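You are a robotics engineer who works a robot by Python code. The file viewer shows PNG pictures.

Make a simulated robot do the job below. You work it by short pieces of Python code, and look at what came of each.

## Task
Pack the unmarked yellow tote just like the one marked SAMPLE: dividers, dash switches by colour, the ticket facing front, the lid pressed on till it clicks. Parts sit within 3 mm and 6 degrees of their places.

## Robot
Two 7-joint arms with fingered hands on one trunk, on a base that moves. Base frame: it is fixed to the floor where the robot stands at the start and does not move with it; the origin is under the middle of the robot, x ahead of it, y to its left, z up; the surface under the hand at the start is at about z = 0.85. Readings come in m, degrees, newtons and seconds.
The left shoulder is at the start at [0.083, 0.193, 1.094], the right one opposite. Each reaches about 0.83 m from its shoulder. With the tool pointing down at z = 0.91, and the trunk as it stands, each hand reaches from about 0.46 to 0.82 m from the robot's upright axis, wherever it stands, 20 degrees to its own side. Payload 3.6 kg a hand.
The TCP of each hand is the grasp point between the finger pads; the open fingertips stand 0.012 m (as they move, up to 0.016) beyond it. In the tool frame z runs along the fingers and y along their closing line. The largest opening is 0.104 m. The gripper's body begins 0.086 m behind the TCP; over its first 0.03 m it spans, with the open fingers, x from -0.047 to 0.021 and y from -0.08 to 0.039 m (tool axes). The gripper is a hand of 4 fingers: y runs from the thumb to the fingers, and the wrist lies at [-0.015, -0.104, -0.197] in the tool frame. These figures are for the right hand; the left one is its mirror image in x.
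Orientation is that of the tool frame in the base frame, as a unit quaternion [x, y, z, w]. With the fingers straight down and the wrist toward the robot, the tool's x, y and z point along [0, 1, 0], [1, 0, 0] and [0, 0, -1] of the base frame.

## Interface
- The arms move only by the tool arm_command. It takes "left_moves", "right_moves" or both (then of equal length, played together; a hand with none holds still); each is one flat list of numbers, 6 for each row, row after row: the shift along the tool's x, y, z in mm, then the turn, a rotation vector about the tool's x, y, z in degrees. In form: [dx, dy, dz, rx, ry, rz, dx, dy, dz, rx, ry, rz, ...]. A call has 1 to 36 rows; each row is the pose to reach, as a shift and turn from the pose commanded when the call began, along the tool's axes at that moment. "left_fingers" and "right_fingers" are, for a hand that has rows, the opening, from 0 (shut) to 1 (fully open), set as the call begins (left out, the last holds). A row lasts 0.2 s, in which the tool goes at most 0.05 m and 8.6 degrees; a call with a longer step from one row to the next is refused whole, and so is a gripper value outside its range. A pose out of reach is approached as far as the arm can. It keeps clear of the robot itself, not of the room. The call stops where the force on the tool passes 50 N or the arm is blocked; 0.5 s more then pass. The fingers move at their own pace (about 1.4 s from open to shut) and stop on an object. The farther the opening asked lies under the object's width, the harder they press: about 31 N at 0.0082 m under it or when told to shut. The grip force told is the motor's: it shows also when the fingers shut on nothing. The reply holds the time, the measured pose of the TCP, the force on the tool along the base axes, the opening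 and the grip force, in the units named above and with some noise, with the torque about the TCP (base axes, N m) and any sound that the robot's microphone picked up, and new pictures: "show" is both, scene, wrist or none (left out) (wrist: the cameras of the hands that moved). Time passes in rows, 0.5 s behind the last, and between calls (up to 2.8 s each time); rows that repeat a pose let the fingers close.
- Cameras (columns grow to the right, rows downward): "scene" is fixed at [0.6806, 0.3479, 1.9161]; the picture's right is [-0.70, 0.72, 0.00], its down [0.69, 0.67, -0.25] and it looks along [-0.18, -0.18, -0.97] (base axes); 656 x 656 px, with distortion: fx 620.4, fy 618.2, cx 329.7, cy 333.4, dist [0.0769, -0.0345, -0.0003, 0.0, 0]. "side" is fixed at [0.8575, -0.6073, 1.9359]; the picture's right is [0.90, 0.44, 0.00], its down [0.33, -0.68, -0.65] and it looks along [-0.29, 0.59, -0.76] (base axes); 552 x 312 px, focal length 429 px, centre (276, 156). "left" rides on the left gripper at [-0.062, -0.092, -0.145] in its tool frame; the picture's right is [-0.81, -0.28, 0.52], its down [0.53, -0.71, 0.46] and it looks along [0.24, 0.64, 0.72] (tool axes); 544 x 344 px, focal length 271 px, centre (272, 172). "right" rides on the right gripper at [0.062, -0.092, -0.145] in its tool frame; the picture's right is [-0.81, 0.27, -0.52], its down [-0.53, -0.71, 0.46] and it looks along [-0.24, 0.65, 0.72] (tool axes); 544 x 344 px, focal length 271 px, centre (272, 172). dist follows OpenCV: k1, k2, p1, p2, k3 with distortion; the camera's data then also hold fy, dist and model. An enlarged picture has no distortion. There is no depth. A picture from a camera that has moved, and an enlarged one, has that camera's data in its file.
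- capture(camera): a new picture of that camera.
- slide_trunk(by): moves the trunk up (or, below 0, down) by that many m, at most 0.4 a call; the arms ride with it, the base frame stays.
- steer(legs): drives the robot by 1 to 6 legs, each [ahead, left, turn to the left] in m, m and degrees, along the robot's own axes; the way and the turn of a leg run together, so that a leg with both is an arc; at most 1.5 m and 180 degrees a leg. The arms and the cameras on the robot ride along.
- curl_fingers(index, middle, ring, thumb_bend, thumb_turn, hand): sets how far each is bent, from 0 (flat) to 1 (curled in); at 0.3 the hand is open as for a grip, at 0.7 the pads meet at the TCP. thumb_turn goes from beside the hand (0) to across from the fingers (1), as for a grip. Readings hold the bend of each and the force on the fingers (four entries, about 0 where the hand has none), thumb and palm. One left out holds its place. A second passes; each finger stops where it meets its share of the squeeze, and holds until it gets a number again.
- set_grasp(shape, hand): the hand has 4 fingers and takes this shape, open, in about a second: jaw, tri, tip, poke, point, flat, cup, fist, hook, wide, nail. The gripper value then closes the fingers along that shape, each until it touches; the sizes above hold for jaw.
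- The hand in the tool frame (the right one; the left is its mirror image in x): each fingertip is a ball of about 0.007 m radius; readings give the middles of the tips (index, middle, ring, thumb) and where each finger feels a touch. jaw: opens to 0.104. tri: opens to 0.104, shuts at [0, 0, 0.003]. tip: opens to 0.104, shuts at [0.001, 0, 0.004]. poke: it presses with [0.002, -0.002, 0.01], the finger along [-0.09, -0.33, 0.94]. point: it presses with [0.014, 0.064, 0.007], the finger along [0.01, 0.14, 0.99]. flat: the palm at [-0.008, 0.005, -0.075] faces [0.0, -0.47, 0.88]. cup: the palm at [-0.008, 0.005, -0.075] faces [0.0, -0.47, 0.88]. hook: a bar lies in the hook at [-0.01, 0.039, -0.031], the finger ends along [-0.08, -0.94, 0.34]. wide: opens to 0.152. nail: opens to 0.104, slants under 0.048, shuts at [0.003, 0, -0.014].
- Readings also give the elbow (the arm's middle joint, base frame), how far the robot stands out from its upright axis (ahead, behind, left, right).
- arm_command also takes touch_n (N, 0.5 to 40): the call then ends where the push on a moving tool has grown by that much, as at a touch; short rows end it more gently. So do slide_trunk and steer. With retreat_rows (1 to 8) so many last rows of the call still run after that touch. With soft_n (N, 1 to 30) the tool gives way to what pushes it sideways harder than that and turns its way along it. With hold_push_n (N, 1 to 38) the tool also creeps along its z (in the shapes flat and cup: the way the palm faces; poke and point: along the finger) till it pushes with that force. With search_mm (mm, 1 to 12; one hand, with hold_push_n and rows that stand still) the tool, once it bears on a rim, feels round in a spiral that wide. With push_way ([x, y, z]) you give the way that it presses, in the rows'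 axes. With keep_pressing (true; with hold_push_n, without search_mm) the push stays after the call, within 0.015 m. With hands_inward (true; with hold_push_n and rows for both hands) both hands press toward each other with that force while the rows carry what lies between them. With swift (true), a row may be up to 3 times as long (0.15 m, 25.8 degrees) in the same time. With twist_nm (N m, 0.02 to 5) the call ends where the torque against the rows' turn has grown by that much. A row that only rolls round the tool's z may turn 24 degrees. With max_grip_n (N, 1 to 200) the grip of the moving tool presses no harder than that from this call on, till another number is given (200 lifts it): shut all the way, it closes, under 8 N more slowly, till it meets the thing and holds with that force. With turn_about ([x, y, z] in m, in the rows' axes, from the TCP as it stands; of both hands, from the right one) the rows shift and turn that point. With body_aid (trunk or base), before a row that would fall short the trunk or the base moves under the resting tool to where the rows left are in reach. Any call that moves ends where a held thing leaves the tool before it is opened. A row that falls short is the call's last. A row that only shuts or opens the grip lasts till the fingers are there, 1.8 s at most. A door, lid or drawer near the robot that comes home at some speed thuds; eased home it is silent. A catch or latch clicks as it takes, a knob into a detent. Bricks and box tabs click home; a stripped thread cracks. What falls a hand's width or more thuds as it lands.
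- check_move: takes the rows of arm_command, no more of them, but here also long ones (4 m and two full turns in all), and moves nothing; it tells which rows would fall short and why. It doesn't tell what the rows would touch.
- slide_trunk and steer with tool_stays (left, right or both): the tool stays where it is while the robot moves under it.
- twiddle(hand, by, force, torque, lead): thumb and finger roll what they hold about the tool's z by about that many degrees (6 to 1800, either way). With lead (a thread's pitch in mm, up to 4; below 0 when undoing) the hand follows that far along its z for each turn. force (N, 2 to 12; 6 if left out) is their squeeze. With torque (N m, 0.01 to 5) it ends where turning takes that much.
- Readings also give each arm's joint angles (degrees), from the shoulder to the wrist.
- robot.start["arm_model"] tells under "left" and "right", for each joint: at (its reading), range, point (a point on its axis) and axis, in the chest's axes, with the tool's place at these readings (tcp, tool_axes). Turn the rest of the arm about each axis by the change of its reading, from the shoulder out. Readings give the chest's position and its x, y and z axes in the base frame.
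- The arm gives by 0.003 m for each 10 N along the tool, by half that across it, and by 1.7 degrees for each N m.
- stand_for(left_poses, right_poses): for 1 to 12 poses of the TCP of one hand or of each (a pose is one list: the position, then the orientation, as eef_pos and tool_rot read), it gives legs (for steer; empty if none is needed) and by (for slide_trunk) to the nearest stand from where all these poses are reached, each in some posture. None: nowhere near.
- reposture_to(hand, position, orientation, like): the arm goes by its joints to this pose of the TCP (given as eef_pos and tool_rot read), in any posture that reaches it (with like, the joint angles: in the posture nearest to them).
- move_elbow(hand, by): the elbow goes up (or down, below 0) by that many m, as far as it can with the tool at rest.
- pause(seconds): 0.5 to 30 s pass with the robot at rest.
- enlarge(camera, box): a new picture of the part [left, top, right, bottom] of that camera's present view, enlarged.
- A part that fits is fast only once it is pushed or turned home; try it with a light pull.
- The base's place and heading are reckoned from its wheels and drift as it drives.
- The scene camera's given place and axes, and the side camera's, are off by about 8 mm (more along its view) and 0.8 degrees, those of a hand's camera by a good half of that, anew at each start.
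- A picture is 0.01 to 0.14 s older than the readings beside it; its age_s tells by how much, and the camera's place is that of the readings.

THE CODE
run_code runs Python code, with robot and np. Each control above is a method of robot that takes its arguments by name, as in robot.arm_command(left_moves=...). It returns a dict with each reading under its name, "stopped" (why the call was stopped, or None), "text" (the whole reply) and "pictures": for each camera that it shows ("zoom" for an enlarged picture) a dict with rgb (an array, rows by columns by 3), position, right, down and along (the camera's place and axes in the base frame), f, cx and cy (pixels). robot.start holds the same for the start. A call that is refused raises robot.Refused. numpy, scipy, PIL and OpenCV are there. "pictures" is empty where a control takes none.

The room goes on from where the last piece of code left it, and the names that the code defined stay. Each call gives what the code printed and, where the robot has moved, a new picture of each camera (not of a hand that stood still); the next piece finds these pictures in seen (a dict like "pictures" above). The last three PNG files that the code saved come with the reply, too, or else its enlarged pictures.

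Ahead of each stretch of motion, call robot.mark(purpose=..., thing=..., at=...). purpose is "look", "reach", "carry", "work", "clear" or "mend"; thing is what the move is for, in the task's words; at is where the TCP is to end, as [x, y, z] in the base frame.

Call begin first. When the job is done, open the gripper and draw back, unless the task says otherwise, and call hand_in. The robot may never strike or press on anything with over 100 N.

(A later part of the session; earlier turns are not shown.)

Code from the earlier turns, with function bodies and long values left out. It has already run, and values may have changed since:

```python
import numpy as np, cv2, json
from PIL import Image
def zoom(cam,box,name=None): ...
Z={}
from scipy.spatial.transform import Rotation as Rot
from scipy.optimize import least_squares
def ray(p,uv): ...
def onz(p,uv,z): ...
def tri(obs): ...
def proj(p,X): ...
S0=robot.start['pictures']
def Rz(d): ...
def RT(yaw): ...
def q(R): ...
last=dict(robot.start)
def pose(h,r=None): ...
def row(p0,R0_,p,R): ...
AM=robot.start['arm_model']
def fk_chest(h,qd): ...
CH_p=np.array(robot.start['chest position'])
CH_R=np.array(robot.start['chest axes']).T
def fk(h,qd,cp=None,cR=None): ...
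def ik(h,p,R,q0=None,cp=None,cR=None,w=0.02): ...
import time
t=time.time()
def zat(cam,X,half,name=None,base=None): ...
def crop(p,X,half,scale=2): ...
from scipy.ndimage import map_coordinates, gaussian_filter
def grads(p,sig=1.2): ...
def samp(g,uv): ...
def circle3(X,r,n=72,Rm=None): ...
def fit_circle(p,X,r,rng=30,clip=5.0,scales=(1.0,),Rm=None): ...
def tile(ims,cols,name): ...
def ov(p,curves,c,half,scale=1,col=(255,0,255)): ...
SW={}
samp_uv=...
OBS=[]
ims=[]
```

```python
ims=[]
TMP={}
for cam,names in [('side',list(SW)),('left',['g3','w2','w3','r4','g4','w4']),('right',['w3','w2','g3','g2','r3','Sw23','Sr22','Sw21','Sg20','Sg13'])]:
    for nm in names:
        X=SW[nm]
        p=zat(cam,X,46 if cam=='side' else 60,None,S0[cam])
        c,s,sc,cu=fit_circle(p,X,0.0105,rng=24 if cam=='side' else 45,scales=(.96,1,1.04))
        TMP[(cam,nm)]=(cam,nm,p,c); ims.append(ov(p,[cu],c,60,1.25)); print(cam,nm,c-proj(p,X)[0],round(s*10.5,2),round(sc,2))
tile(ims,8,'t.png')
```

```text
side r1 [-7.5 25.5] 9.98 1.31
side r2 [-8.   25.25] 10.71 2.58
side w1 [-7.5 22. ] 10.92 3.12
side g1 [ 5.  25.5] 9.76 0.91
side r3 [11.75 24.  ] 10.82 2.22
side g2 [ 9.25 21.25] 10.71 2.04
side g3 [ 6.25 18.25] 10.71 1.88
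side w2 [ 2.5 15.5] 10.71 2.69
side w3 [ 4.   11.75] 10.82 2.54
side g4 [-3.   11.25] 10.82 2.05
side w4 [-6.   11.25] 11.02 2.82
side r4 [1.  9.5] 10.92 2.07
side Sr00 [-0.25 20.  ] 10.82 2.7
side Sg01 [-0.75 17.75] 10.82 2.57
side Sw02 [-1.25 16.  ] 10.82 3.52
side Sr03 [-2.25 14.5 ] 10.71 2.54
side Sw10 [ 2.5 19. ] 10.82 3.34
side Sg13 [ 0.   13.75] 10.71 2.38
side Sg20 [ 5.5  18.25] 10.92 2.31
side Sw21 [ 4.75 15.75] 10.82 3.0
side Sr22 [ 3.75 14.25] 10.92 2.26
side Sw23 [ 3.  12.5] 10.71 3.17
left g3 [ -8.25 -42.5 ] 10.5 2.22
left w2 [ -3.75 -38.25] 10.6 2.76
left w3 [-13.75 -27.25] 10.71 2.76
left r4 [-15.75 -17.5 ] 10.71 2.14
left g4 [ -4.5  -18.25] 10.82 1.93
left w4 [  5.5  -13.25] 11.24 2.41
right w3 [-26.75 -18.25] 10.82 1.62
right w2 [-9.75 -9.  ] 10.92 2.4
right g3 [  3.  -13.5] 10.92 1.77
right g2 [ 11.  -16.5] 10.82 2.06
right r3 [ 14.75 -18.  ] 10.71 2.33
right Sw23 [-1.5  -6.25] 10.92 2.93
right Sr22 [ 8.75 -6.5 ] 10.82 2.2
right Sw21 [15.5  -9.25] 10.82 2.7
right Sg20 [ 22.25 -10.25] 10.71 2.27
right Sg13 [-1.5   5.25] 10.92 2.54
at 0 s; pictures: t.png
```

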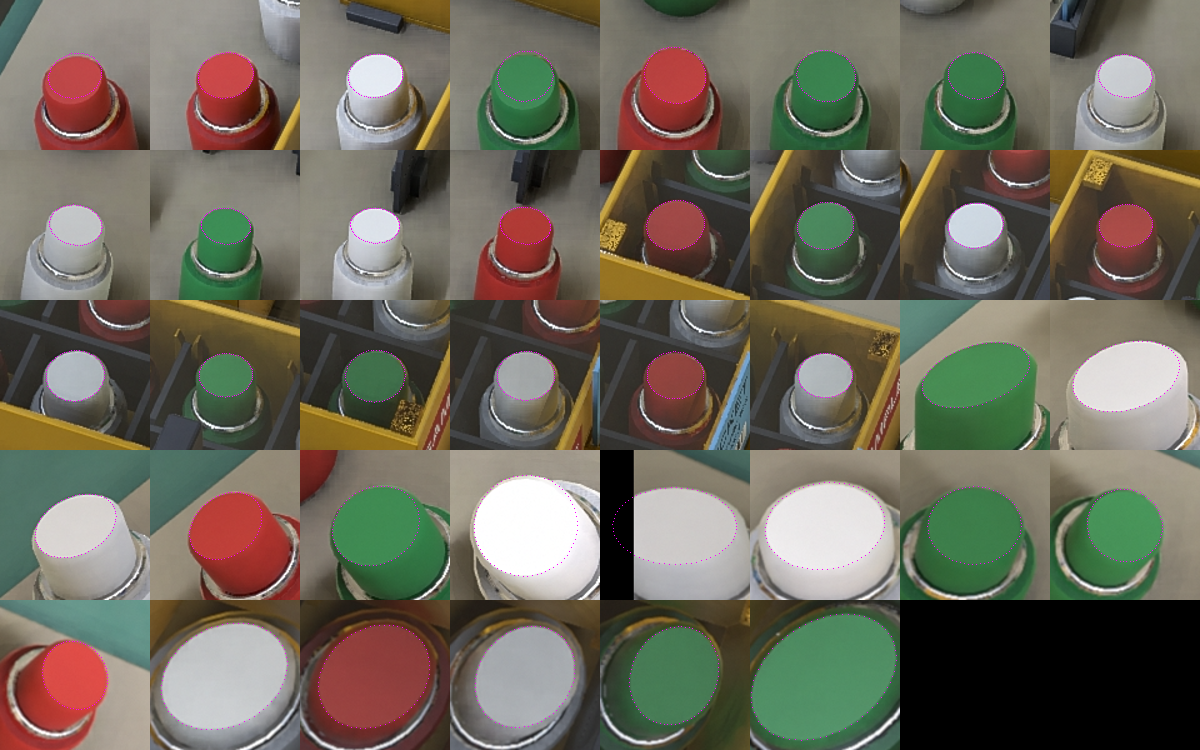

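```python
for k in [('side','r1'),('side','g1')]:
    cam,nm,p,c=TMP[k]
    X=onz(p,c,0.905)
    c,s,sc,cu=fit_circle(p,X,0.0108,rng=10); TMP[k]=(cam,nm,p,c); print(k,s,sc)
del TMP[('right','w3')]
OBS+=list(TMP.values())
def camdict(p): return {k:p[k] for k in ['position','right','down','along','f','cx','cy','fy','dist'] if k in p}
# observation records
OB=[dict(cam=cam,nm=nm,p=camdict(p),uv=np.array(c),shot=cam+'0',pre=True) for cam,nm,p,c in OBS]
CAL={c:np.zeros(6) for c in ['scene','side','left','right']}
DRIFT=np.zeros(3)
def camRP(p):
    Rm=np.array([p['right'],p['down'],p['along']],float).T
    U,_,Vt=np.linalg.svd(Rm); return U@Vt,np.array(p['position'],float)
def corr(p,cam,cal=None,extra=None,pre=None):
    c=(CAL[cam] if cal is None else cal)
    if extra is not None: c=c+extra
    Rm,P=camRP(p)
    P=P+Rm@c[:3]; Rm=Rm@Rot.from_rotvec(c[3:]).as_matrix()
    if pre is not None:
        Rd=Rot.from_rotvec([0,0,pre[2]]).as_matrix(); P=Rd@P+np.r_[pre[:2],0]; Rm=Rd@Rm
    o=dict(p); o.update(position=P,right=Rm[:,0],down=Rm[:,1],along=Rm[:,2]); return o
PT={k:v.copy() for k,v in SW.items()}
def group(nm):
    if nm[0] in 'rgw' and len(nm)==2: return 'loose'
    if nm[0]=='S' and nm[1] in 'rgw': return 'samp'
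    return None
SHOT={}
def bundle(drift=False,verbose=True):
    global DRIFT
    cams=list(CAL); names=sorted({o['nm'] for o in OB if 'X' not in o}); shots=sorted({o['shot'] for o in OB if o['cam'] in('left','right')})
    ni={n:i for i,n in enumerate(names)}; si={n:i for i,n in enumerate(shots)}
    x0=np.r_[np.concatenate([CAL[c] for c in cams]),DRIFT,np.concatenate([PT[n] for n in names]),np.concatenate([SHOT.get(s,np.zeros(6)) for s in shots])]
    RP=[camRP(o['p']) for o in OB]
    Rs=np.array([a for a,b in RP]);Ps=np.array([b for a,b in RP])
    ci=np.array([cams.index(o['cam']) for o in OB]); pi=np.array([ni.get(o['nm'],0) for o in OB]); sh=np.array([si.get(o['shot'],-1) for o in OB])
    fx=np.array(['X' in o for o in OB]); FX=np.array([o.get('X',np.zeros(3)) for o in OB])
    pre=np.array([o.get('pre',False) and o['cam'] in('left','right') for o in OB])
    xy=np.array([[(o['uv'][0]-o['p']['cx'])/o['p']['f'],(o['uv'][1]-o['p']['cy'])/o['p']['f']] for o in OB])
    sg=np.array([o.get('sig',0.00025) for o in OB])
    def unpack(x): return x[:24].reshape(4,6),x[24:27],x[27:27+3*len(names)].reshape(-1,3),x[27+3*len(names):].reshape(-1,6)
    def res(x):
        C,D,P,S=unpack(x)
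        c=C[ci]+np.r_[S,np.zeros((1,6))][sh]
        Pp=Ps+np.einsum('nij,nj->ni',Rs,c[:,:3]); Rr=Rs@Rot.from_rotvec(c[:,3:]).as_matrix()
        Rd=Rot.from_rotvec([0,0,D[2]]).as_matrix()
        Pp[pre]=Pp[pre]@Rd.T+np.r_[D[:2],0]; Rr[pre]=Rd@Rr[pre]
        X=np.where(fx[:,None],FX,P[pi])
        L=np.einsum('nji,nj->ni',Rr,X-Pp)
        return (L[:,:2]-xy*L[:,2:])/np.sqrt(1+(xy**2).sum(1))[:,None]
    def f(x):
        C,D,P,S=unpack(x)
        e=res(x)/sg[:,None]; e=e/(1+(e/2.5)**2)**.25
        r=[e.ravel()]
        for k,cn in enumerate(cams):
            s=1 if cn in('scene','side') else .55
            r.append(C[k]/(s*np.array([.006,.006,.012,.010,.010,.010])))
        r.append(D/(np.array([.01,.01,.02]) if drift else 1e-6))
        r.append((S/np.array([.0004]*3+[.0012]*3)).ravel())
        for g in {group(n) for n in names}-{None}:
            z=np.array([P[ni[n],2] for n in names if group(n)==g]); r.append((z-z.mean())/0.0002)
        return np.concatenate(r)
    s=least_squares(f,x0,x_scale=0.001,method='lm')
    C,D,P,S=unpack(s.x)
    for k,cn in enumerate(cams): CAL[cn]=C[k]
    DRIFT=D
    for n in names: PT[n]=P[ni[n]]
    for n in shots: SHOT[n]=S[si[n]]
    e=np.linalg.norm(res(s.x),axis=1)*1000
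    cov=np.linalg.inv(s.jac.T@s.jac); sd=np.sqrt(np.diag(cov))[27:27+3*len(names)].reshape(-1,3)
    if verbose:
        print('cost',2*s.cost,'n',len(OB),'rms mm',np.sqrt((e**2).mean()))
        for cn in cams: print(cn,CAL[cn][:3]*1000,np.degrees(CAL[cn][3:]))
        print('drift',DRIFT, 'point sd mm',np.median(sd,0)*1000)
        print('worst',[(OB[i]['shot'],OB[i]['nm'],round(e[i],2)) for i in np.argsort(-e)[:6]])
bundle()
for n in PT: print(n,PT[n])
```

```text
('side', 'r1') 0.99 2.4428162150341057
('side', 'g1') 0.99 2.09670209486217
cost 30.116059887332735 n 59 rms mm 0.14271610748600994
scene [ -3.9605  -1.8285 -11.3013] [ 0.3797  0.0739 -1.1896]
side [ 0.8942 -3.5991 11.4362] [ 0.4354 -0.1518 -0.207 ]
left [-0.0536  1.3707  0.2306] [0.0596 0.4925 0.0916]
right [0.8606 0.2595 3.9283] [-0.1331 -0.0075  0.0516]
drift [-0. -0. -0.] point sd mm [2.8548 2.6913 4.5873]
worst [('scene0', 'r4', np.float64(0.5)), ('scene0', 'w3', np.float64(0.34)), ('left0', 'w4', np.float64(0.32)), ('left0', 'r4', np.float64(0.31)), ('scene0', 'w4', np.float64(0.3)), ('scene0', 'g3', np.float64(0.25))]
r1 [ 0.3753 -0.1133  0.9188]
r2 [ 0.3998 -0.039   0.9187]
w1 [0.394  0.024  0.9188]
g1 [ 0.5642 -0.1538  0.9188]
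r3 [ 0.702  -0.0874  0.9188]
g2 [ 0.6795 -0.0227  0.9188]
g3 [0.6552 0.0697 0.9187]
w2 [0.6096 0.1393 0.9187]
w3 [0.6553 0.2342 0.9188]
g4 [0.5562 0.3216 0.9187]
w4 [0.484  0.342  0.9188]
r4 [0.6251 0.336  0.9188]
Sr00 [ 0.4661 -0.0857  0.9229]
Sg01 [ 0.4603 -0.0385  0.9229]
Sw02 [0.4544 0.0085 0.9229]
Sr03 [0.4485 0.0559 0.9228]
Sw10 [ 0.5132 -0.0799  0.9229]
Sg13 [0.4957 0.0617 0.9228]
Sg20 [ 0.5605 -0.0739  0.9229]
Sw21 [ 0.5545 -0.0269  0.9229]
Sr22 [0.5488 0.0205 0.9229]
Sw23 [0.5429 0.0674 0.9229]
at 0 s; pictures: none, as the robot has not moved
```

```python
def C(k):
    cam={'s':'scene','d':'side','l':'left','r':'right'}[k[0]]
    return corr(Z[k],cam)
def T(*a):
    X,e=tri([(C(k),uv) for k,uv in a]); return X,[float(x) for x in e]
print(T(('s2',(253,37)),('d3',(154,199))))
print(T(('s2',(39,293)),('d3',(354,251))))
print(T(('s2',(414,575)),('l1',(367,191))))
print(T(('s1',(394,558)),('r1',(147,103)),('d1',(349,151))))
print(T(('s1',(35,288)),('r1',(518,223))))
cs=corr(S0['scene'],'scene');cd=corr(S0['side'],'side');cl=corr(S0['left'],'left');cr=corr(S0['right'],'right')
Z['d5']=zat('side',[0.56,0.47,0.88],46,'d5.png',cd)
Z['l5']=zat('left',[0.57,0.42,0.88],50,'l5.png',cl)
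Z['s7']=zat('scene',[0.56,0.44,0.88],55,'s7.png',cs)
```

```text
(array([0.3372, 0.0832, 0.9299]), [0.0, 0.0])
(array([0.4814, 0.1016, 0.9324]), [0.2, 0.2])
(array([0.457 , 0.2916, 0.9309]), [0.5, 0.5])
(array([0.5643, 0.0954, 0.9334]), [2.1, 0.1, 2.0])
(array([ 0.5884, -0.0957,  0.9305]), [0.1, 0.1])
at 0 s; pictures: d5.png, l5.png, s7.png
```

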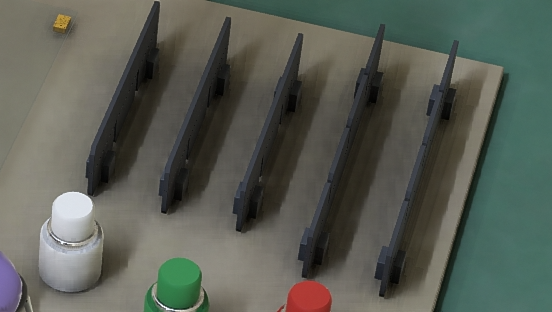

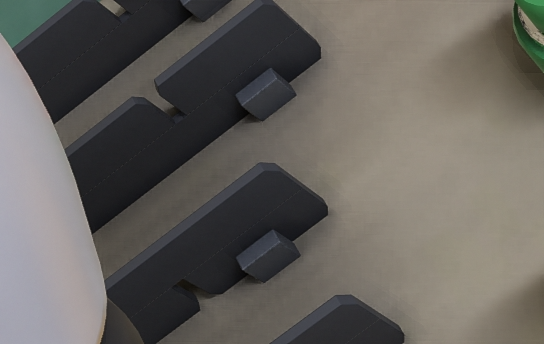

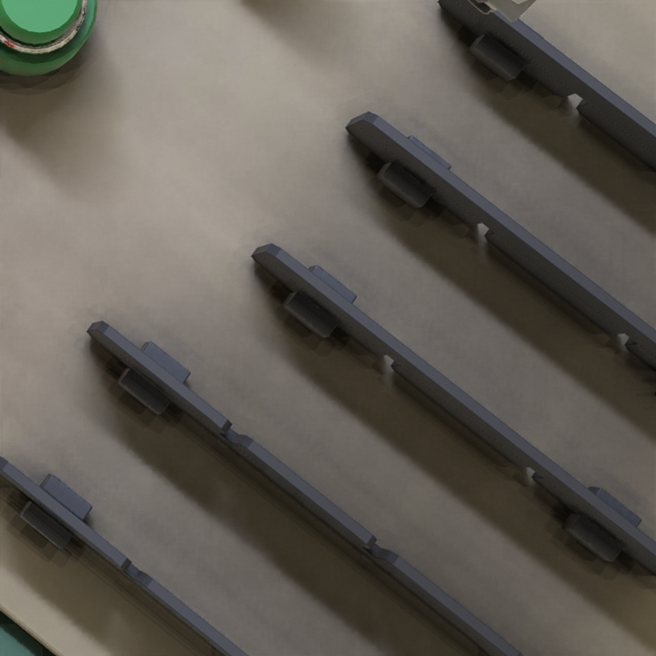

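```python
Z['s8']=zat('scene',[0.62,0.57,0.87],55,'s8.png',cs)
Z['s9']=zat('scene',[0.57,0.21,0.88],55,'s9.png',cs)
Z['d6']=zat('side',[0.57,0.21,0.88],46,'d6.png',cd)
print(T(('l5',(267,165)),('s7',(271,247))))
print(T(('l5',(343,297)),('s7',(368,116))))
print(T(('l5',(327,210)),('s7',(253,257))))
print(T(('l5',(140,98)),('s7',(245,441))))
```

```text
(array([0.5586, 0.4127, 0.9042]), [0.3, 0.3])
(array([0.5147, 0.4074, 0.9043]), [0.3, 0.3])
(array([0.5594, 0.4134, 0.8648]), [0.1, 0.1])
(array([0.6002, 0.4418, 0.9037]), [0.3, 0.3])
at 0 s; pictures: s8.png, s9.png, d6.png
```

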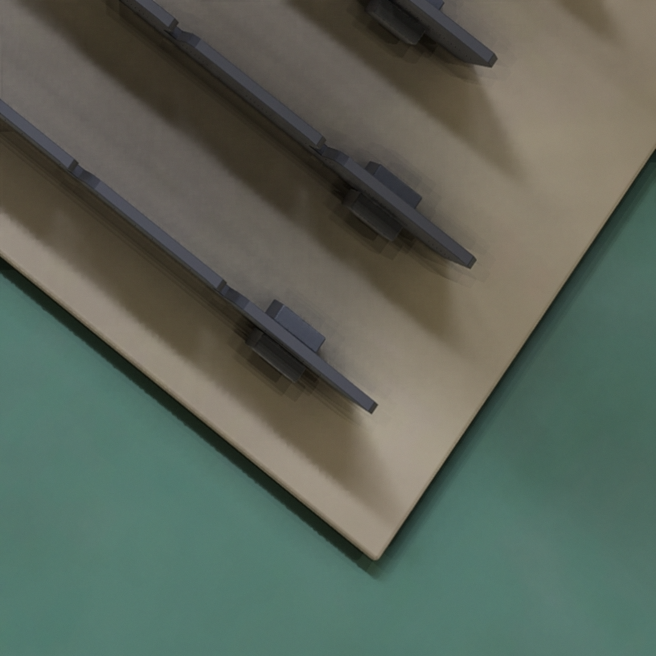

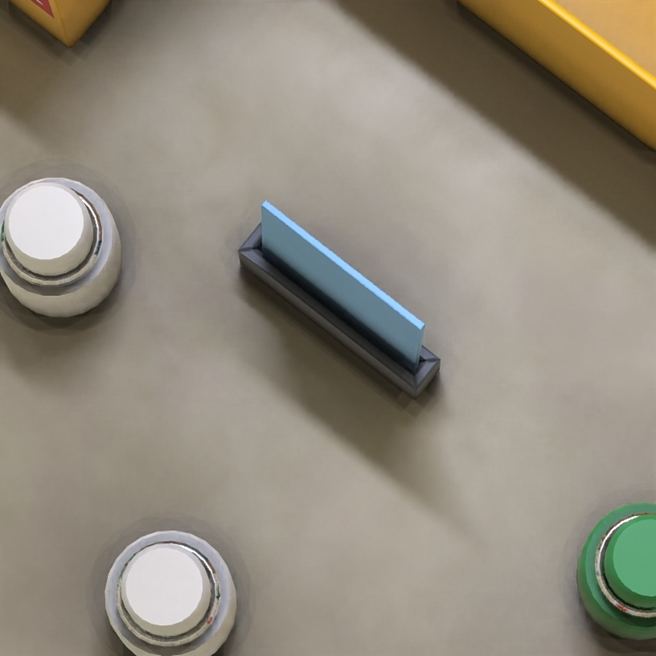

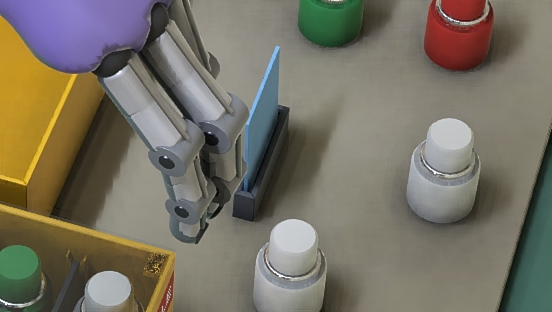

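```python
print('mat',T(('s8',(377,558)),('d5',(503,66))))
print('ticket top +y',T(('s9',(423,325)),('d6',(278,47)),('l4',(117,95))))
print('holder bottom',T(('s9',(415,401)),('d6',(289,130))))
print('holder top',T(('s9',(441,361)),('l4',(143,242))), T(('s9',(417,388)),('l4',(109,213))))
print('div ends',T(('s8',(374,408)),('d5',(456,41))),T(('s8',(473,260)),('d5',(381,25))),T(('s8',(493,58)),('d5',(300,34))))
for k,uv in [('s3',(52,335)),('s3',(404,617)),('s3',(113,253)),('s3',(465,528)),('s3',(217,205)),('s3',(478,405)),('s3',(277,125)),('s3',(536,320)),('s3',(593,237))]:
    print(onz(C(k),uv,0.904))
for uv in [(253,37), (624,305), (414,575), (39,293)]: print('tote',onz(C('s2'),uv,0.931))
for uv in [(173,89),(474,315),(318,533)]: print('lid pad',onz(C('s4'),uv,0.868))
print(T(('s4',(318,533)),('d2',(243,86))))
print('sample ticket',T(('s6',(134,185)),('r1',(410,176))),T(('s6',(337,340)),('r1',(300,142))))
print('sample handle',T(('s1',(270,226)),('d4',(403,200))),T(('s1',(384,307)),('d4',(447,108))))
```

```text
mat (array([0.6519, 0.617 , 0.8668]), [0.1, 0.1])
ticket top +y (array([0.5581, 0.2351, 0.9363]), [0.3, 0.3, 0.0])
holder bottom (array([0.5663, 0.2414, 0.8668]), [0.2, 0.2])
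holder top (array([0.5548, 0.2401, 0.8846]), [0.1, 0.1]) (array([0.5653, 0.2413, 0.8857]), [0.3, 0.3])
div ends (array([0.6272, 0.5831, 0.9043]), [0.0, 0.0]) (array([0.5823, 0.5772, 0.9041]), [0.2, 0.2]) (array([0.5415, 0.5476, 0.9044]), [0.1, 0.1])
[0.6508 0.3989 0.904 ]
[0.6271 0.5824 0.904 ]
[0.6074 0.3935 0.904 ]
[0.5826 0.577  0.904 ]
[0.5603 0.4114 0.904 ]
[0.5415 0.5478 0.904 ]
[0.5163 0.4064 0.904 ]
[0.4973 0.5421 0.904 ]
[0.4533 0.5366 0.904 ]
tote [0.3376 0.0835 0.931 ]
tote [0.3136 0.274  0.931 ]
tote [0.457  0.2912 0.931 ]
tote [0.4813 0.1013 0.931 ]
lid pad [0.2828 0.3417 0.868 ]
lid pad [0.2644 0.5153 0.868 ]
lid pad [0.3941 0.5294 0.868 ]
(array([0.3956, 0.5286, 0.873 ]), [0.2, 0.2])
sample ticket (array([ 0.5829, -0.028 ,  0.9431]), [0.2, 0.2]) (array([0.5753, 0.0269, 0.9451]), [0.8, 0.8])
sample handle (array([ 0.5035, -0.0383,  0.9537]), [0.6, 0.6]) (array([0.4946, 0.0189, 0.9489]), [0.5, 0.5])
at 0 s; pictures: none, as the robot has not moved
```

```python
TC=np.array([0.3974,0.1875]);TY=7.1
def tote(u,v,z): return np.r_[TC+Rz(TY)[:2,:2]@np.array([u,v]),z]
def chk(h,poses,st=(0,0,0)):
    p0,Ra=pose(h); rows=[]
    for p,R in poses:
        if not isinstance(R,np.ndarray): R=RT(R)
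        p=Rz(-st[2])@(np.array(p)-np.r_[st[:2],0]); R=Rz(-st[2])@R
        rows+=row(p0,Ra,p,R)
    try: return robot.check_move(**{h+'_moves':rows})['text'].split('\n')[0]
    except robot.Refused as e: return 'REF '+str(e)
for st in [(-0.09,0.03,7),(-0.11,0.04,7),(-0.08,0.0,0)]:
    print(st)
    print(' div',chk('left',[([0.639,0.4907,0.96],7),([0.639,0.4907,0.895],7),([0.639,0.4907,0.99],7),(tote(0.024,0,0.99),7),(tote(-0.024,0,0.99),7),(tote(-0.024,0,0.90),7),(tote(-0.024,0,0.99),7),([0.463,0.469,0.99],7),([0.463,0.469,0.895],7),(tote(0,-0.0475,0.99),-83),(tote(0,-0.0475,0.9),-83),(tote(0,0.0475,0.9),-83)],st))
    print(' lid',chk('left',[([0.34,0.436,0.96],7),([0.34,0.436,0.88],7),([0.34,0.436,0.98],7),(tote(0,0,0.98),7),(tote(0,0,0.94),7)],st))
    for h in ['left','right']:
        print(' ticket',h,chk(h,[([0.561,0.207,0.99],7),([0.561,0.207,0.928],7),(tote(-0.079,0,1.0),7),(tote(-0.079,0,0.94),7)],st))
    for n in ['r1','r2','w1','g1','r3','g2','g3']:
        print(' ',n,[chk('right',[(PT[n]+[0,0,0.08],y),(PT[n]+[0,0,-0.005],y)],st)[:12] for y in [-38,7,52,97]])
    for u,v in [(-.0475,-.071),(.0475,-.071),(-.0475,.071),(.0475,.071)]:
        print(' ',u,v,[chk('right',[(tote(u,v,1.0),y),(tote(u,v,.915),y)],st)[:12] for y in [-38,7,52,97]],[chk('left',[(tote(u,v,1.0),y),(tote(u,v,.915),y)],st)[:12] for y in [52,7,-38,-83]])
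```

```text
(-0.09, 0.03, 7)
 div left hand would fall short: row 1, 2, 3 (row 1: the arm is stretched; short by 0.027 m and 0.0 degrees; another posture of the arm reaches the last pose; with body_aid the robot looks for a place from which the rows are in reach)
 lid every row is in reach
 ticket left every row is in reach
 ticket right every row is in reach
  r1 ['every row is', 'every row is', 'every row is', 'right hand w']
  r2 ['every row is', 'every row is', 'every row is', 'right hand w']
  w1 ['every row is', 'every row is', 'every row is', 'right hand w']
  g1 ['every row is', 'every row is', 'right hand w', 'right hand w']
  r3 ['right hand w', 'every row is', 'right hand w', 'right hand w']
  g2 ['right hand w', 'every row is', 'right hand w', 'right hand w']
  g3 ['right hand w', 'every row is', 'right hand w', 'right hand w']
  -0.0475 -0.071 ['every row is', 'every row is', 'every row is', 'right hand w'] ['every row is', 'every row is', 'every row is', 'every row is']
  0.0475 -0.071 ['every row is', 'every row is', 'every row is', 'right hand w'] ['every row is', 'every row is', 'every row is', 'every row is']
  -0.0475 0.071 ['every row is', 'every row is', 'every row is', 'right hand w'] ['every row is', 'every row is', 'every row is', 'every row is']
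  0.0475 0.071 ['right hand w', 'every row is', 'every row is', 'right hand w'] ['every row is', 'every row is', 'every row is', 'every row is']
(-0.11, 0.04, 7)
 div left hand would fall short: row 1, 2, 3 (row 1: the arm is stretched; short by 0.043 m and 0.0 degrees; another posture of the arm reaches the last pose; with body_aid the robot looks for a place from which the rows are in reach)
 lid every row is in reach
 ticket left every row is in reach
 ticket right every row is in reach
  r1 ['every row is', 'every row is', 'right hand w', 'right hand w']
  r2 ['every row is', 'every row is', 'every row is', 'right hand w']
  w1 ['every row is', 'every row is', 'every row is', 'right hand w']
  g1 ['every row is', 'every row is', 'right hand w', 'right hand w']
  r3 ['right hand w', 'right hand w', 'right hand w', 'right hand w']
  g2 ['right hand w', 'every row is', 'right hand w', 'right hand w']
  g3 ['right hand w', 'every row is', 'right hand w', 'right hand w']
  -0.0475 -0.071 ['every row is', 'every row is', 'every row is', 'right hand w'] ['every row is', 'every row is', 'every row is', 'every row is']
  0.0475 -0.071 ['every row is', 'every row is', 'every row is', 'right hand w'] ['left hand wo', 'every row is', 'every row is', 'every row is']
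  -0.0475 0.071 ['every row is', 'every row is', 'every row is', 'right hand w'] ['every row is', 'every row is', 'every row is', 'every row is']
  0.0475 0.071 ['right hand w', 'every row is', 'every row is', 'right hand w'] ['every row is', 'every row is', 'every row is', 'every row is']
(-0.08, 0.0, 0)
 div left hand would fall short: row 1, 2, 3 (row 1: the arm is stretched; short by 0.01 m and 0.0 degrees; another posture of the arm reaches the last pose; with body_aid the robot looks for a place from which the rows are in reach)
 lid every row is in reach
 ticket left left hand would fall short: row 3, 4 (row 3: joint 4 at its end (1 is at the shoulder); short by 0.006 m and 0.0 degrees; the last pose is in reach with the trunk moved by -0.15 m; with body_aid the robot looks for a place from which the rows are in reach)
 ticket right right hand would fall short: row 1, 2 (row 1: the arm would meet the robot's body; short by 0.013 m and 0.0 degrees; another posture of the arm reaches the last pose; with body_aid the robot looks for a place from which the rows are in reach)
  r1 ['every row is', 'every row is', 'every row is', 'right hand w']
  r2 ['every row is', 'every row is', 'every row is', 'right hand w']
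  w1 ['every row is', 'every row is', 'every row is', 'right hand w']
  g1 ['every row is', 'every row is', 'right hand w', 'right hand w']
  r3 ['right hand w', 'right hand w', 'right hand w', 'right hand w']
  g2 ['right hand w', 'every row is', 'right hand w', 'right hand w']
  g3 ['right hand w', 'right hand w', 'right hand w', 'right hand w']
  -0.0475 -0.071 ['every row is', 'every row is', 'every row is', 'right hand w'] ['every row is', 'every row is', 'every row is', 'every row is']
  0.0475 -0.071 ['every row is', 'every row is', 'every row is', 'right hand w'] ['every row is', 'every row is', 'every row is', 'every row is']
  -0.0475 0.071 ['right hand w', 'every row is', 'every row is', 'right hand w'] ['every row is', 'every row is', 'every row is', 'every row is']
  0.0475 0.071 ['right hand w', 'right hand w', 'every row is', 'right hand w'] ['every row is', 'every row is', 'every row is', 'every row is']
at 0 s; pictures: scene, side
```

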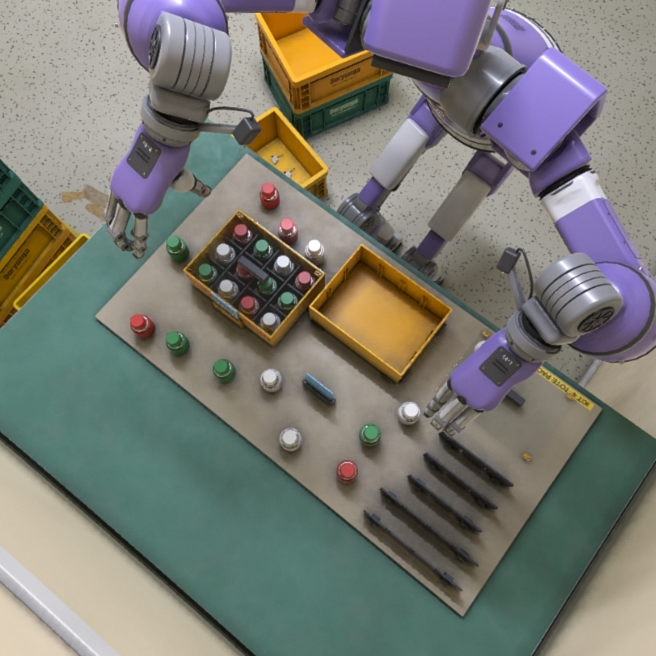

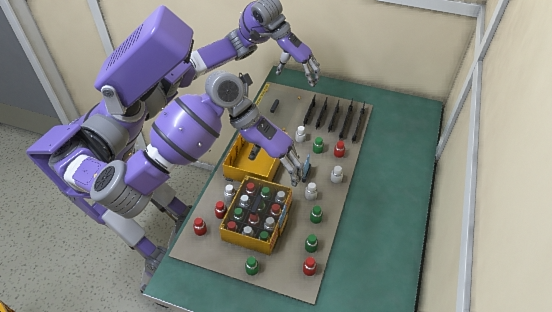

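```python
def short(s): return 'ok' if s.startswith('every') else s.split('short: ')[-1][:95]
for st in [(-0.06,0.05,7),(-0.06,0.05,3),(-0.07,0.06,7),(-0.05,0.03,7),(-0.07,0.05,0)]:
    print(st)
    print(' div',short(chk('left',[([0.639,0.4907,0.96],7),([0.639,0.4907,0.895],7),([0.639,0.4907,0.93],7),([0.55,0.40,0.99],7),(tote(0.024,0,0.99),7),(tote(-0.024,0,0.99),7),(tote(-0.024,0,0.90),7),(tote(-0.024,0,0.99),7),([0.463,0.469,0.99],7),([0.463,0.469,0.895],7),(tote(0,-0.0475,0.99),-83),(tote(0,-0.0475,0.9),-83),(tote(0,0.0475,0.9),-83)],st)))
    print(' lid',short(chk('left',[([0.34,0.436,0.96],7),([0.34,0.436,0.88],7),([0.34,0.436,0.98],7),(tote(0,0,0.98),7),(tote(0,0,0.94),7)],st)))
    for h in ['left','right']:
        print(' ticket',h,short(chk(h,[([0.561,0.207,0.99],7),([0.561,0.207,0.928],7),(tote(-0.079,0,1.0),7),(tote(-0.079,0,0.94),7)],st)))
    for n in ['r1','w1','r3','g2','g3']:
        print(' ',n,[short(chk('right',[(PT[n]+[0,0,0.08],y),(PT[n]+[0,0,-0.005],y)],st))[:3] for y in [-38,7,30,52]],end='')
    print()
    for u,v in [(-.0475,-.071),(.0475,-.071),(-.0475,.071),(.0475,.071)]:
        print(' ',u,v,[short(chk('right',[(tote(u,v,1.0),y),(tote(u,v,.915),y)],st))[:3] for y in [-38,7,52,80]],[short(chk('left',[(tote(u,v,1.0),y),(tote(u,v,.915),y)],st))[:3] for y in [52,7,-38,-83]])
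```

```text
(-0.06, 0.05, 7)
 div ok
 lid ok
 ticket left row 4 (row 4: joint 4 at its end (1 is at the shoulder); short by 0.041 m and 0.0 degrees; the 
 ticket right ok
  r1 ['ok', 'row', 'ok', 'row']  w1 ['ok', 'ok', 'ok', 'ok']  r3 ['ok', 'ok', 'row', 'row']  g2 ['ok', 'ok', 'row', 'row']  g3 ['ok', 'ok', 'ok', 'row']
  -0.0475 -0.071 ['ok', 'ok', 'ok', 'ok'] ['ok', 'ok', 'ok', 'ok']
  0.0475 -0.071 ['ok', 'ok', 'ok', 'row'] ['ok', 'ok', 'ok', 'ok']
  -0.0475 0.071 ['ok', 'ok', 'ok', 'ok'] ['ok', 'row', 'ok', 'ok']
  0.0475 0.071 ['ok', 'ok', 'ok', 'row'] ['ok', 'ok', 'ok', 'ok']
(-0.06, 0.05, 3)
 div ok
 lid ok
 ticket left row 3, 4 (row 3: joint 4 at its end (1 is at the shoulder); short by 0.009 m and 0.0 degrees; t
 ticket right ok
  r1 ['ok', 'ok', 'ok', 'ok']  w1 ['ok', 'ok', 'ok', 'ok']  r3 ['ok', 'ok', 'row', 'row']  g2 ['ok', 'ok', 'row', 'row']  g3 ['ok', 'ok', 'ok', 'row']
  -0.0475 -0.071 ['ok', 'ok', 'ok', 'ok'] ['ok', 'ok', 'ok', 'ok']
  0.0475 -0.071 ['ok', 'ok', 'ok', 'row'] ['ok', 'ok', 'ok', 'ok']
  -0.0475 0.071 ['row', 'ok', 'ok', 'ok'] ['ok', 'row', 'ok', 'ok']
  0.0475 0.071 ['row', 'ok', 'ok', 'row'] ['ok', 'ok', 'ok', 'ok']
(-0.07, 0.06, 7)
 div ok
 lid ok
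 ticket left ok
 ticket right ok
  r1 ['ok', 'ok', 'ok', 'row']  w1 ['ok', 'ok', 'ok', 'ok']  r3 ['ok', 'ok', 'row', 'row']  g2 ['ok', 'ok', 'row', 'row']  g3 ['ok', 'ok', 'ok', 'row']
  -0.0475 -0.071 ['ok', 'ok', 'ok', 'row'] ['ok', 'ok', 'ok', 'ok']
  0.0475 -0.071 ['ok', 'ok', 'ok', 'row'] ['ok', 'ok', 'ok', 'ok']
  -0.0475 0.071 ['ok', 'ok', 'ok', 'ok'] ['ok', 'ok', 'ok', 'ok']
  0.0475 0.071 ['ok', 'ok', 'ok', 'row'] ['ok', 'ok', 'ok', 'ok']
(-0.05, 0.03, 7)
 div ok
 lid ok
 ticket left row 3, 4 (row 3: joint 4 at its end (1 is at the shoulder); short by 0.009 m and 0.0 degrees; t
 ticket right ok
  r1 ['ok', 'row', 'ok', 'ok']  w1 ['ok', 'ok', 'ok', 'ok']  r3 ['ok', 'ok', 'row', 'row']  g2 ['ok', 'ok', 'ok', 'row']  g3 ['ok', 'ok', 'ok', 'row']
  -0.0475 -0.071 ['ok', 'ok', 'ok', 'ok'] ['ok', 'ok', 'ok', 'ok']
  0.0475 -0.071 ['ok', 'ok', 'ok', 'row'] ['ok', 'ok', 'ok', 'ok']
  -0.0475 0.071 ['row', 'ok', 'ok', 'ok'] ['ok', 'row', 'ok', 'ok']
  0.0475 0.071 ['row', 'ok', 'ok', 'row'] ['ok', 'ok', 'ok', 'ok']
(-0.07, 0.05, 0)
 div ok
 lid ok
 ticket left row 3, 4 (row 3: joint 4 at its end (1 is at the shoulder); short by 0.01 m and 0.0 degrees; th
 ticket right ok
  r1 ['ok', 'ok', 'ok', 'row']  w1 ['ok', 'ok', 'ok', 'ok']  r3 ['row', 'ok', 'row', 'row']  g2 ['row', 'ok', 'row', 'row']  g3 ['row', 'ok', 'row', 'row']
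  -0.0475 -0.071 ['ok', 'ok', 'ok', 'row'] ['ok', 'ok', 'ok', 'ok']
  0.0475 -0.071 ['ok', 'ok', 'ok', 'row'] ['ok', 'ok', 'ok', 'ok']
  -0.0475 0.071 ['row', 'ok', 'ok', 'ok'] ['ok', 'row', 'ok', 'ok']
  0.0475 0.071 ['row', 'ok', 'ok', 'row'] ['ok', 'ok', 'ok', 'ok']
at 0 s; pictures: scene, side
```

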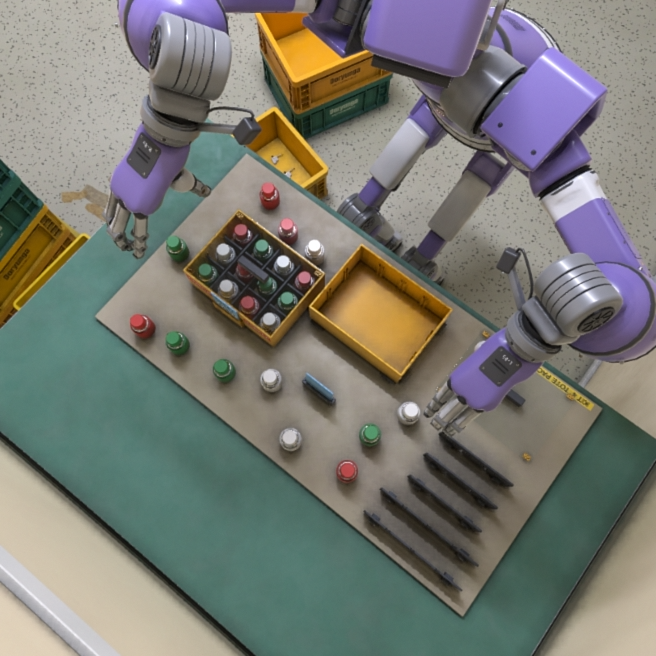

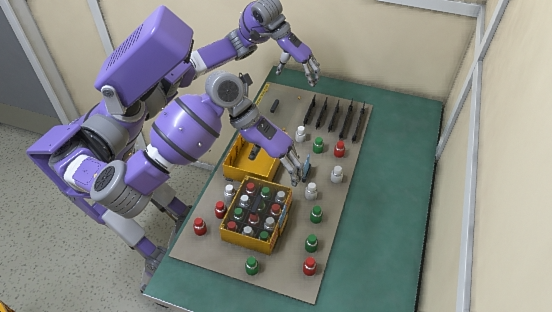

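```python
n=np.array([-np.sin(np.radians(7.1)),np.cos(np.radians(7.1)),0])
for uv in [(518,270),(578,187)]:
    X=onz(C('s4'),uv,0.04); print(X,X@n)
for uv in [(200,103),(235,110)]:
    X=onz(cd,uv,0.04); print(X,X@n)
for uv in [(656,435),(525,656)]:
    X=onz(cs,uv,0.85); print(X,X@n)
zoom('side',[150,0,500,200],'a.png')
zoom('scene',[500,300,656,656],'b.png')
```

```text
[-0.12    0.6494  0.04  ] 0.6592152754933144
[-0.2126  0.6397  0.04  ] 0.6611184860453269
[-0.5287  1.0783  0.04  ] 1.135411707780444
[-0.289   1.1215  0.04  ] 1.1486553438923335
[0.2061 0.6601 0.85  ] 0.6295627202971799
[0.6243 0.7253 0.85  ] 0.6425914173660153
at 0 s; pictures: a.png, b.png
```

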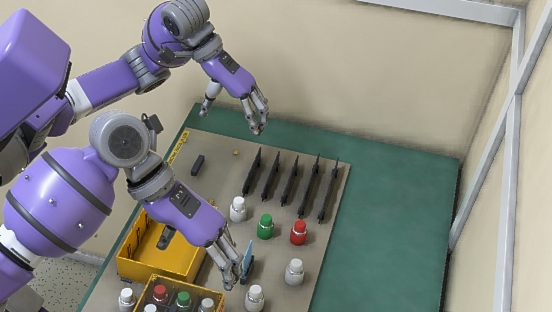

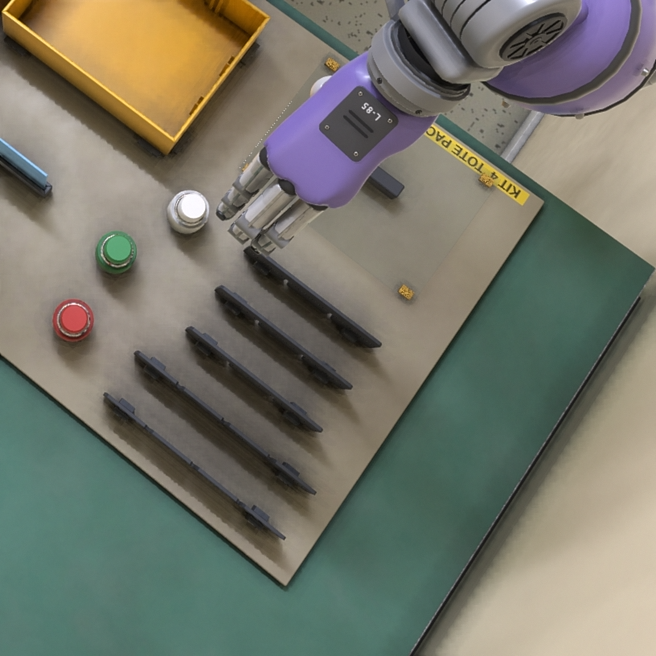

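```python
st=(-0.063,0.035,7)
print(short(chk('left',[([0.639,0.4907,0.96],7),([0.639,0.4907,0.895],7),([0.639,0.4907,0.93],7),([0.55,0.40,0.99],7),(tote(0.024,0,0.99),7),(tote(-0.024,0,0.99),7),(tote(-0.024,0,0.90),7)],st)))
LOG=[]
def upd(r):
    global last
    last={**last,**{k:v for k,v in r.items() if k not in('pictures',)}}; LOG.append({k:v for k,v in r.items() if k!='pictures'}); return r
robot.mark(purpose='reach',thing='dividers (step back to working distance)',at=[0.34,0.46,1.09])
r=upd(robot.steer(legs=[[-0.055,0.044,7]]))
print(r['text'])
```

```text
ok
time_s: 1.6
left_eef_pos: [0.3431, 0.4641, 1.0942]
left_tool_rot: [0.664, 0.748, 0.0, 0.0]
left_force: [-0.3, 0.7, 1.4]
left_ft_torque: [-0.02, 0.02, 0.0]
left_finger_gap: 0.1035
left_finger_force: 0.1
left_shape: jaw
left_bend: [0.3, 0.3, 0.3, 0.3, 0.97]
left_finger forces: [0.1, 0.0, 0.0, 0.0, 0.0, 0.0]
left_fingertips: [[-0.0064, 0.0571, 0.0031], [0.0108, 0.0591, 0.0031], [0.0288, 0.0603, 0.0001], [0.0002, -0.0593, 0.0025]]
left_joint angles: [93.8, 72.0, -12.1, 113.2, 79.3, -107.8, 27.1]
left_elbow: [0.071, 0.548, 1.0724]
right_eef_pos: [0.5253, 0.0673, 1.1878]
right_tool_rot: [0.664, 0.748, 0.0, 0.0]
right_force: [-0.8, 0.0, 0.3]
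right_ft_torque: [0.02, 0.02, 0.01]
right_finger_gap: 0.1036
right_finger_force: 0.0
right_shape: jaw
right_bend: [0.3, 0.3, 0.3, 0.3, 0.97]
right_finger forces: [0.1, 0.0, 0.1, 0.1, 0.0, 0.0]
right_fingertips: [[0.0066, 0.0578, 0.0035], [-0.0113, 0.0591, 0.0041], [-0.0282, 0.0587, -0.0003], [-0.0002, -0.0585, 0.0021]]
right_joint angles: [149.8, 20.0, -74.1, 76.6, -102.4, 99.6, -125.7]
right_elbow: [0.3246, -0.1888, 1.24]
trunk travel left (down, up): [-0.325, 0.211]
robot x, y, heading: [-0.0569, 0.0404, 6.9]
stands out: [0.656, 0.279, 0.56, 0.347]
chest position: [0.0103, 0.0481, 1.1059]
chest axes: [[0.8327, 0.0997, -0.5446], [-0.1187, 0.9929, 0.0002], [0.5408, 0.0645, 0.8387]]
at 2 s; pictures: scene, right, left, side
```

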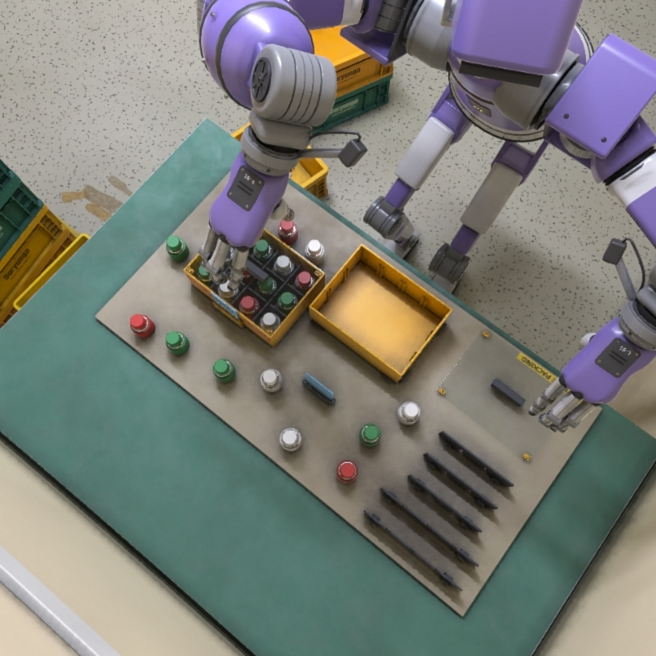

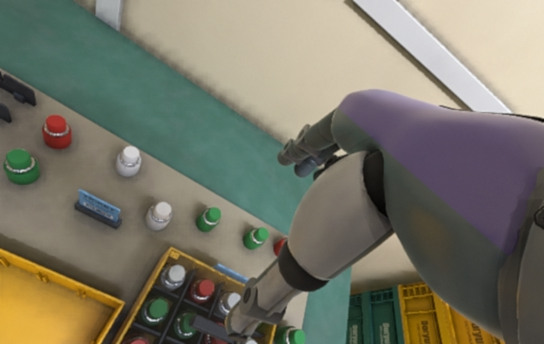

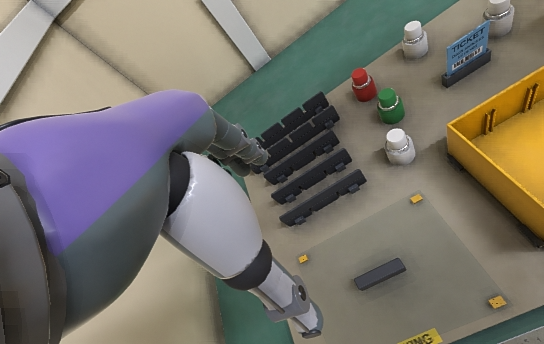

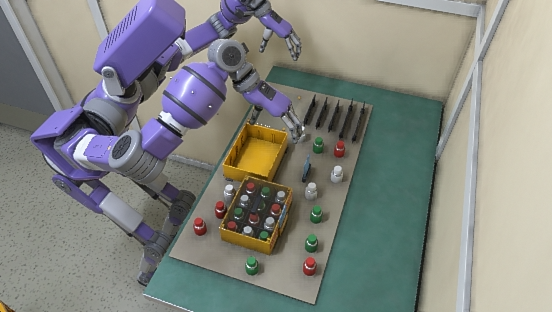

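```python
NS=[0]
def cap(cam):
    return robot.capture(camera=cam)['pictures'][cam]
def czoom(cam,X,half,name=None,base=None):
    b=corr(base or cap(cam),cam)
    p=zat(cam,X,half,name,b)
    return p,corr(p,cam)
def observe(cam,names,rng=25,half=55,minsc=1.7,show='t.png',add=True,ims=None):
    NS[0]+=1; shot='%s%d'%(cam,NS[0]); b=cap(cam); cb=corr(b,cam); H,W=b['rgb'].shape[:2]; out=[]; ims=[] if ims is None else ims
    for nm in names:
        X=PT[nm]
        if (X-cb['position'])@cb['along']<0.05: continue
        u,v=proj(cb,X)[0]
        if not(14<u<W-14 and 14<v<H-14): continue
        p,pc=czoom(cam,X,half,None,b)
        c,s,sc,cu=fit_circle(pc,X,0.0106,rng=rng,scales=(.98,1,1.02))
        d=np.linalg.norm(X-pc['position'])
        print(shot,nm,'off mm',np.round((c-proj(pc,X)[0])/p['f']*d*1000,1),'r',round(s*10.6,2),'sc',round(sc,2))
        rad=int(np.abs(cu-c).max()*1.4)
        ims.append(ov(p,[cu],c,rad,70/rad))
        if sc>minsc: out.append(dict(cam=cam,nm=nm,p=camdict(p),uv=np.array(c),shot=shot))
    if add: OB.extend(out)
    if show and ims: tile(ims,8,show)
    return out
for i in range(3):
    p=cap('left'); print(p['position'],p['along'],p['right'])
ims=[]
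observe('left',['w2','w3','r4','g4','w4'],ims=ims,rng=35)
observe('right',['r4','g4','w3','w2','g3','g2','Sw23','Sr22','Sg13'],ims=ims,rng=35)
```

```text
[0.2602 0.3893 1.2371] [ 0.611   0.3181 -0.725 ] [-0.1771 -0.8376 -0.5168]
[0.2602 0.3893 1.2371] [ 0.611   0.3181 -0.725 ] [-0.1771 -0.8376 -0.5168]
[0.2602 0.3893 1.2371] [ 0.611   0.3181 -0.725 ] [-0.1771 -0.8376 -0.5168]
left1 w3 off mm [-1.3  1.6] r 10.6 sc 2.86
left1 r4 off mm [-1.6  1.9] r 10.49 sc 2.16
left1 g4 off mm [-1.  2.] r 10.39 sc 1.89
left1 w4 off mm [-0.8  2.3] r 10.6 sc 2.72
right2 r4 off mm [-0.4  2.4] r 10.6 sc 1.78
right2 g4 off mm [-0.4  2.2] r 10.28 sc 1.64
right2 w3 off mm [-1.2  1.7] r 10.49 sc 2.38
right2 w2 off mm [-0.7  1.3] r 10.71 sc 2.35
right2 g3 off mm [-1.3  1.2] r 10.6 sc 2.19
right2 g2 off mm [-1.6  1.1] r 10.49 sc 2.19
right2 Sw23 off mm [-1.5  0.6] r 10.39 sc 2.86
right2 Sr22 off mm [-0.8  1. ] r 10.71 sc 2.11
right2 Sg13 off mm [-1.3  0.6] r 10.39 sc 2.36
at 2 s; pictures: t.png
```

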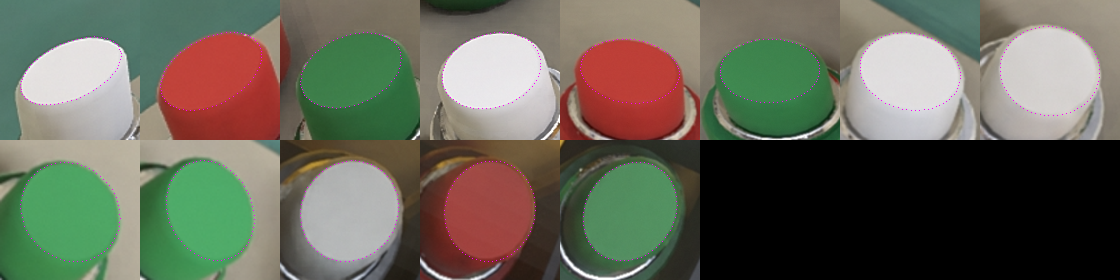

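```python
bundle(drift=True)
for n in ['r1','r3','w3','r4','w4']: print(n,PT[n])
Z['s10']=zat('scene',[0.34,0.436,0.87],75,'s10.png',cs)
Z['l6']=zoom('left',[290,180,544,344],'l6.png')
robot.mark(purpose='reach',thing='long divider',at=[0.597,0.465,0.896])
r=upd(robot.set_grasp(shape='tri',hand='left'))
print(r['text'])
```

```text
cost 48.789887486641106 n 71 rms mm 0.16999457061746867
scene [ -2.8469  -0.7109 -11.9234] [ 0.3934  0.0782 -1.1855]
side [ 1.0283 -4.0827 10.7461] [ 0.4154 -0.1545 -0.2056]
left [-0.4144  0.5722  1.0249] [-0.0688  0.549   0.1616]
right [0.7008 1.5272 3.2635] [0.0846 0.0224 0.1669]
drift [-0.0008  0.0006  0.0004] point sd mm [2.892  2.6698 4.2663]
worst [('scene0', 'r4', np.float64(0.55)), ('left0', 'w4', np.float64(0.39)), ('scene0', 'w4', np.float64(0.36)), ('right2', 'w2', np.float64(0.33)), ('scene0', 'w3', np.float64(0.3)), ('right0', 'g2', np.float64(0.28))]
r1 [ 0.3745 -0.1126  0.9173]
r3 [ 0.702  -0.0867  0.9173]
w3 [0.6551 0.2355 0.9173]
r4 [0.625  0.3375 0.9173]
w4 [0.4835 0.3435 0.9172]
time_s: 2.5
left_eef_pos: [0.3419, 0.4636, 1.0921]
left_tool_rot: [0.664, 0.748, 0.0, 0.0]
left_force: [-0.1, 0.3, 0.1]
left_ft_torque: [-0.03, 0.02, 0.01]
left_finger_gap: 0.1021
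left_finger_force: 0.1
left_shape: tri
left_bend: [0.31, 0.3, 0.92, 0.3, 0.97]
left_finger forces: [0.2, 0.0, 0.1, 0.1, 0.0, 0.0]
left_fingertips: [[-0.0097, 0.0579, 0.0027], [0.0086, 0.0584, 0.0048], [0.0246, -0.0073, -0.0513], [-0.0007, -0.0602, 0.0023]]
left_joint angles: [93.8, 72.0, -12.1, 113.2, 79.3, -107.8, 27.1]
left_elbow: [0.0672, 0.5507, 1.0699]
right_eef_pos: [0.5248, 0.0677, 1.1873]
right_tool_rot: [0.664, 0.748, 0.0, 0.0]
right_force: [0.1, 0.1, 0.5]
right_ft_torque: [0.03, -0.03, -0.01]
right_finger_gap: 0.1036
right_finger_force: 0.1
right_shape: jaw
right_bend: [0.3, 0.3, 0.3, 0.3, 0.97]
right_finger forces: [0.0, 0.1, 0.0, 0.1, 0.0, 0.0]
right_fingertips: [[0.0066, 0.0578, 0.0035], [-0.0113, 0.0591, 0.0041], [-0.0282, 0.0587, -0.0003], [-0.0002, -0.0585, 0.0021]]
right_joint angles: [149.8, 20.0, -74.1, 76.6, -102.4, 99.6, -125.7]
right_elbow: [0.3239, -0.1856, 1.2378]
trunk travel left (down, up): [-0.325, 0.211]
robot x, y, heading: [-0.0571, 0.0405, 6.9]
stands out: [0.656, 0.279, 0.56, 0.347]
chest position: [0.0098, 0.0484, 1.106]
chest axes: [[0.8329, 0.0997, -0.5444], [-0.1189, 0.9929, 0.0], [0.5405, 0.0647, 0.8388]]
at 3 s; pictures: scene, side, s10.png, l6.png
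```

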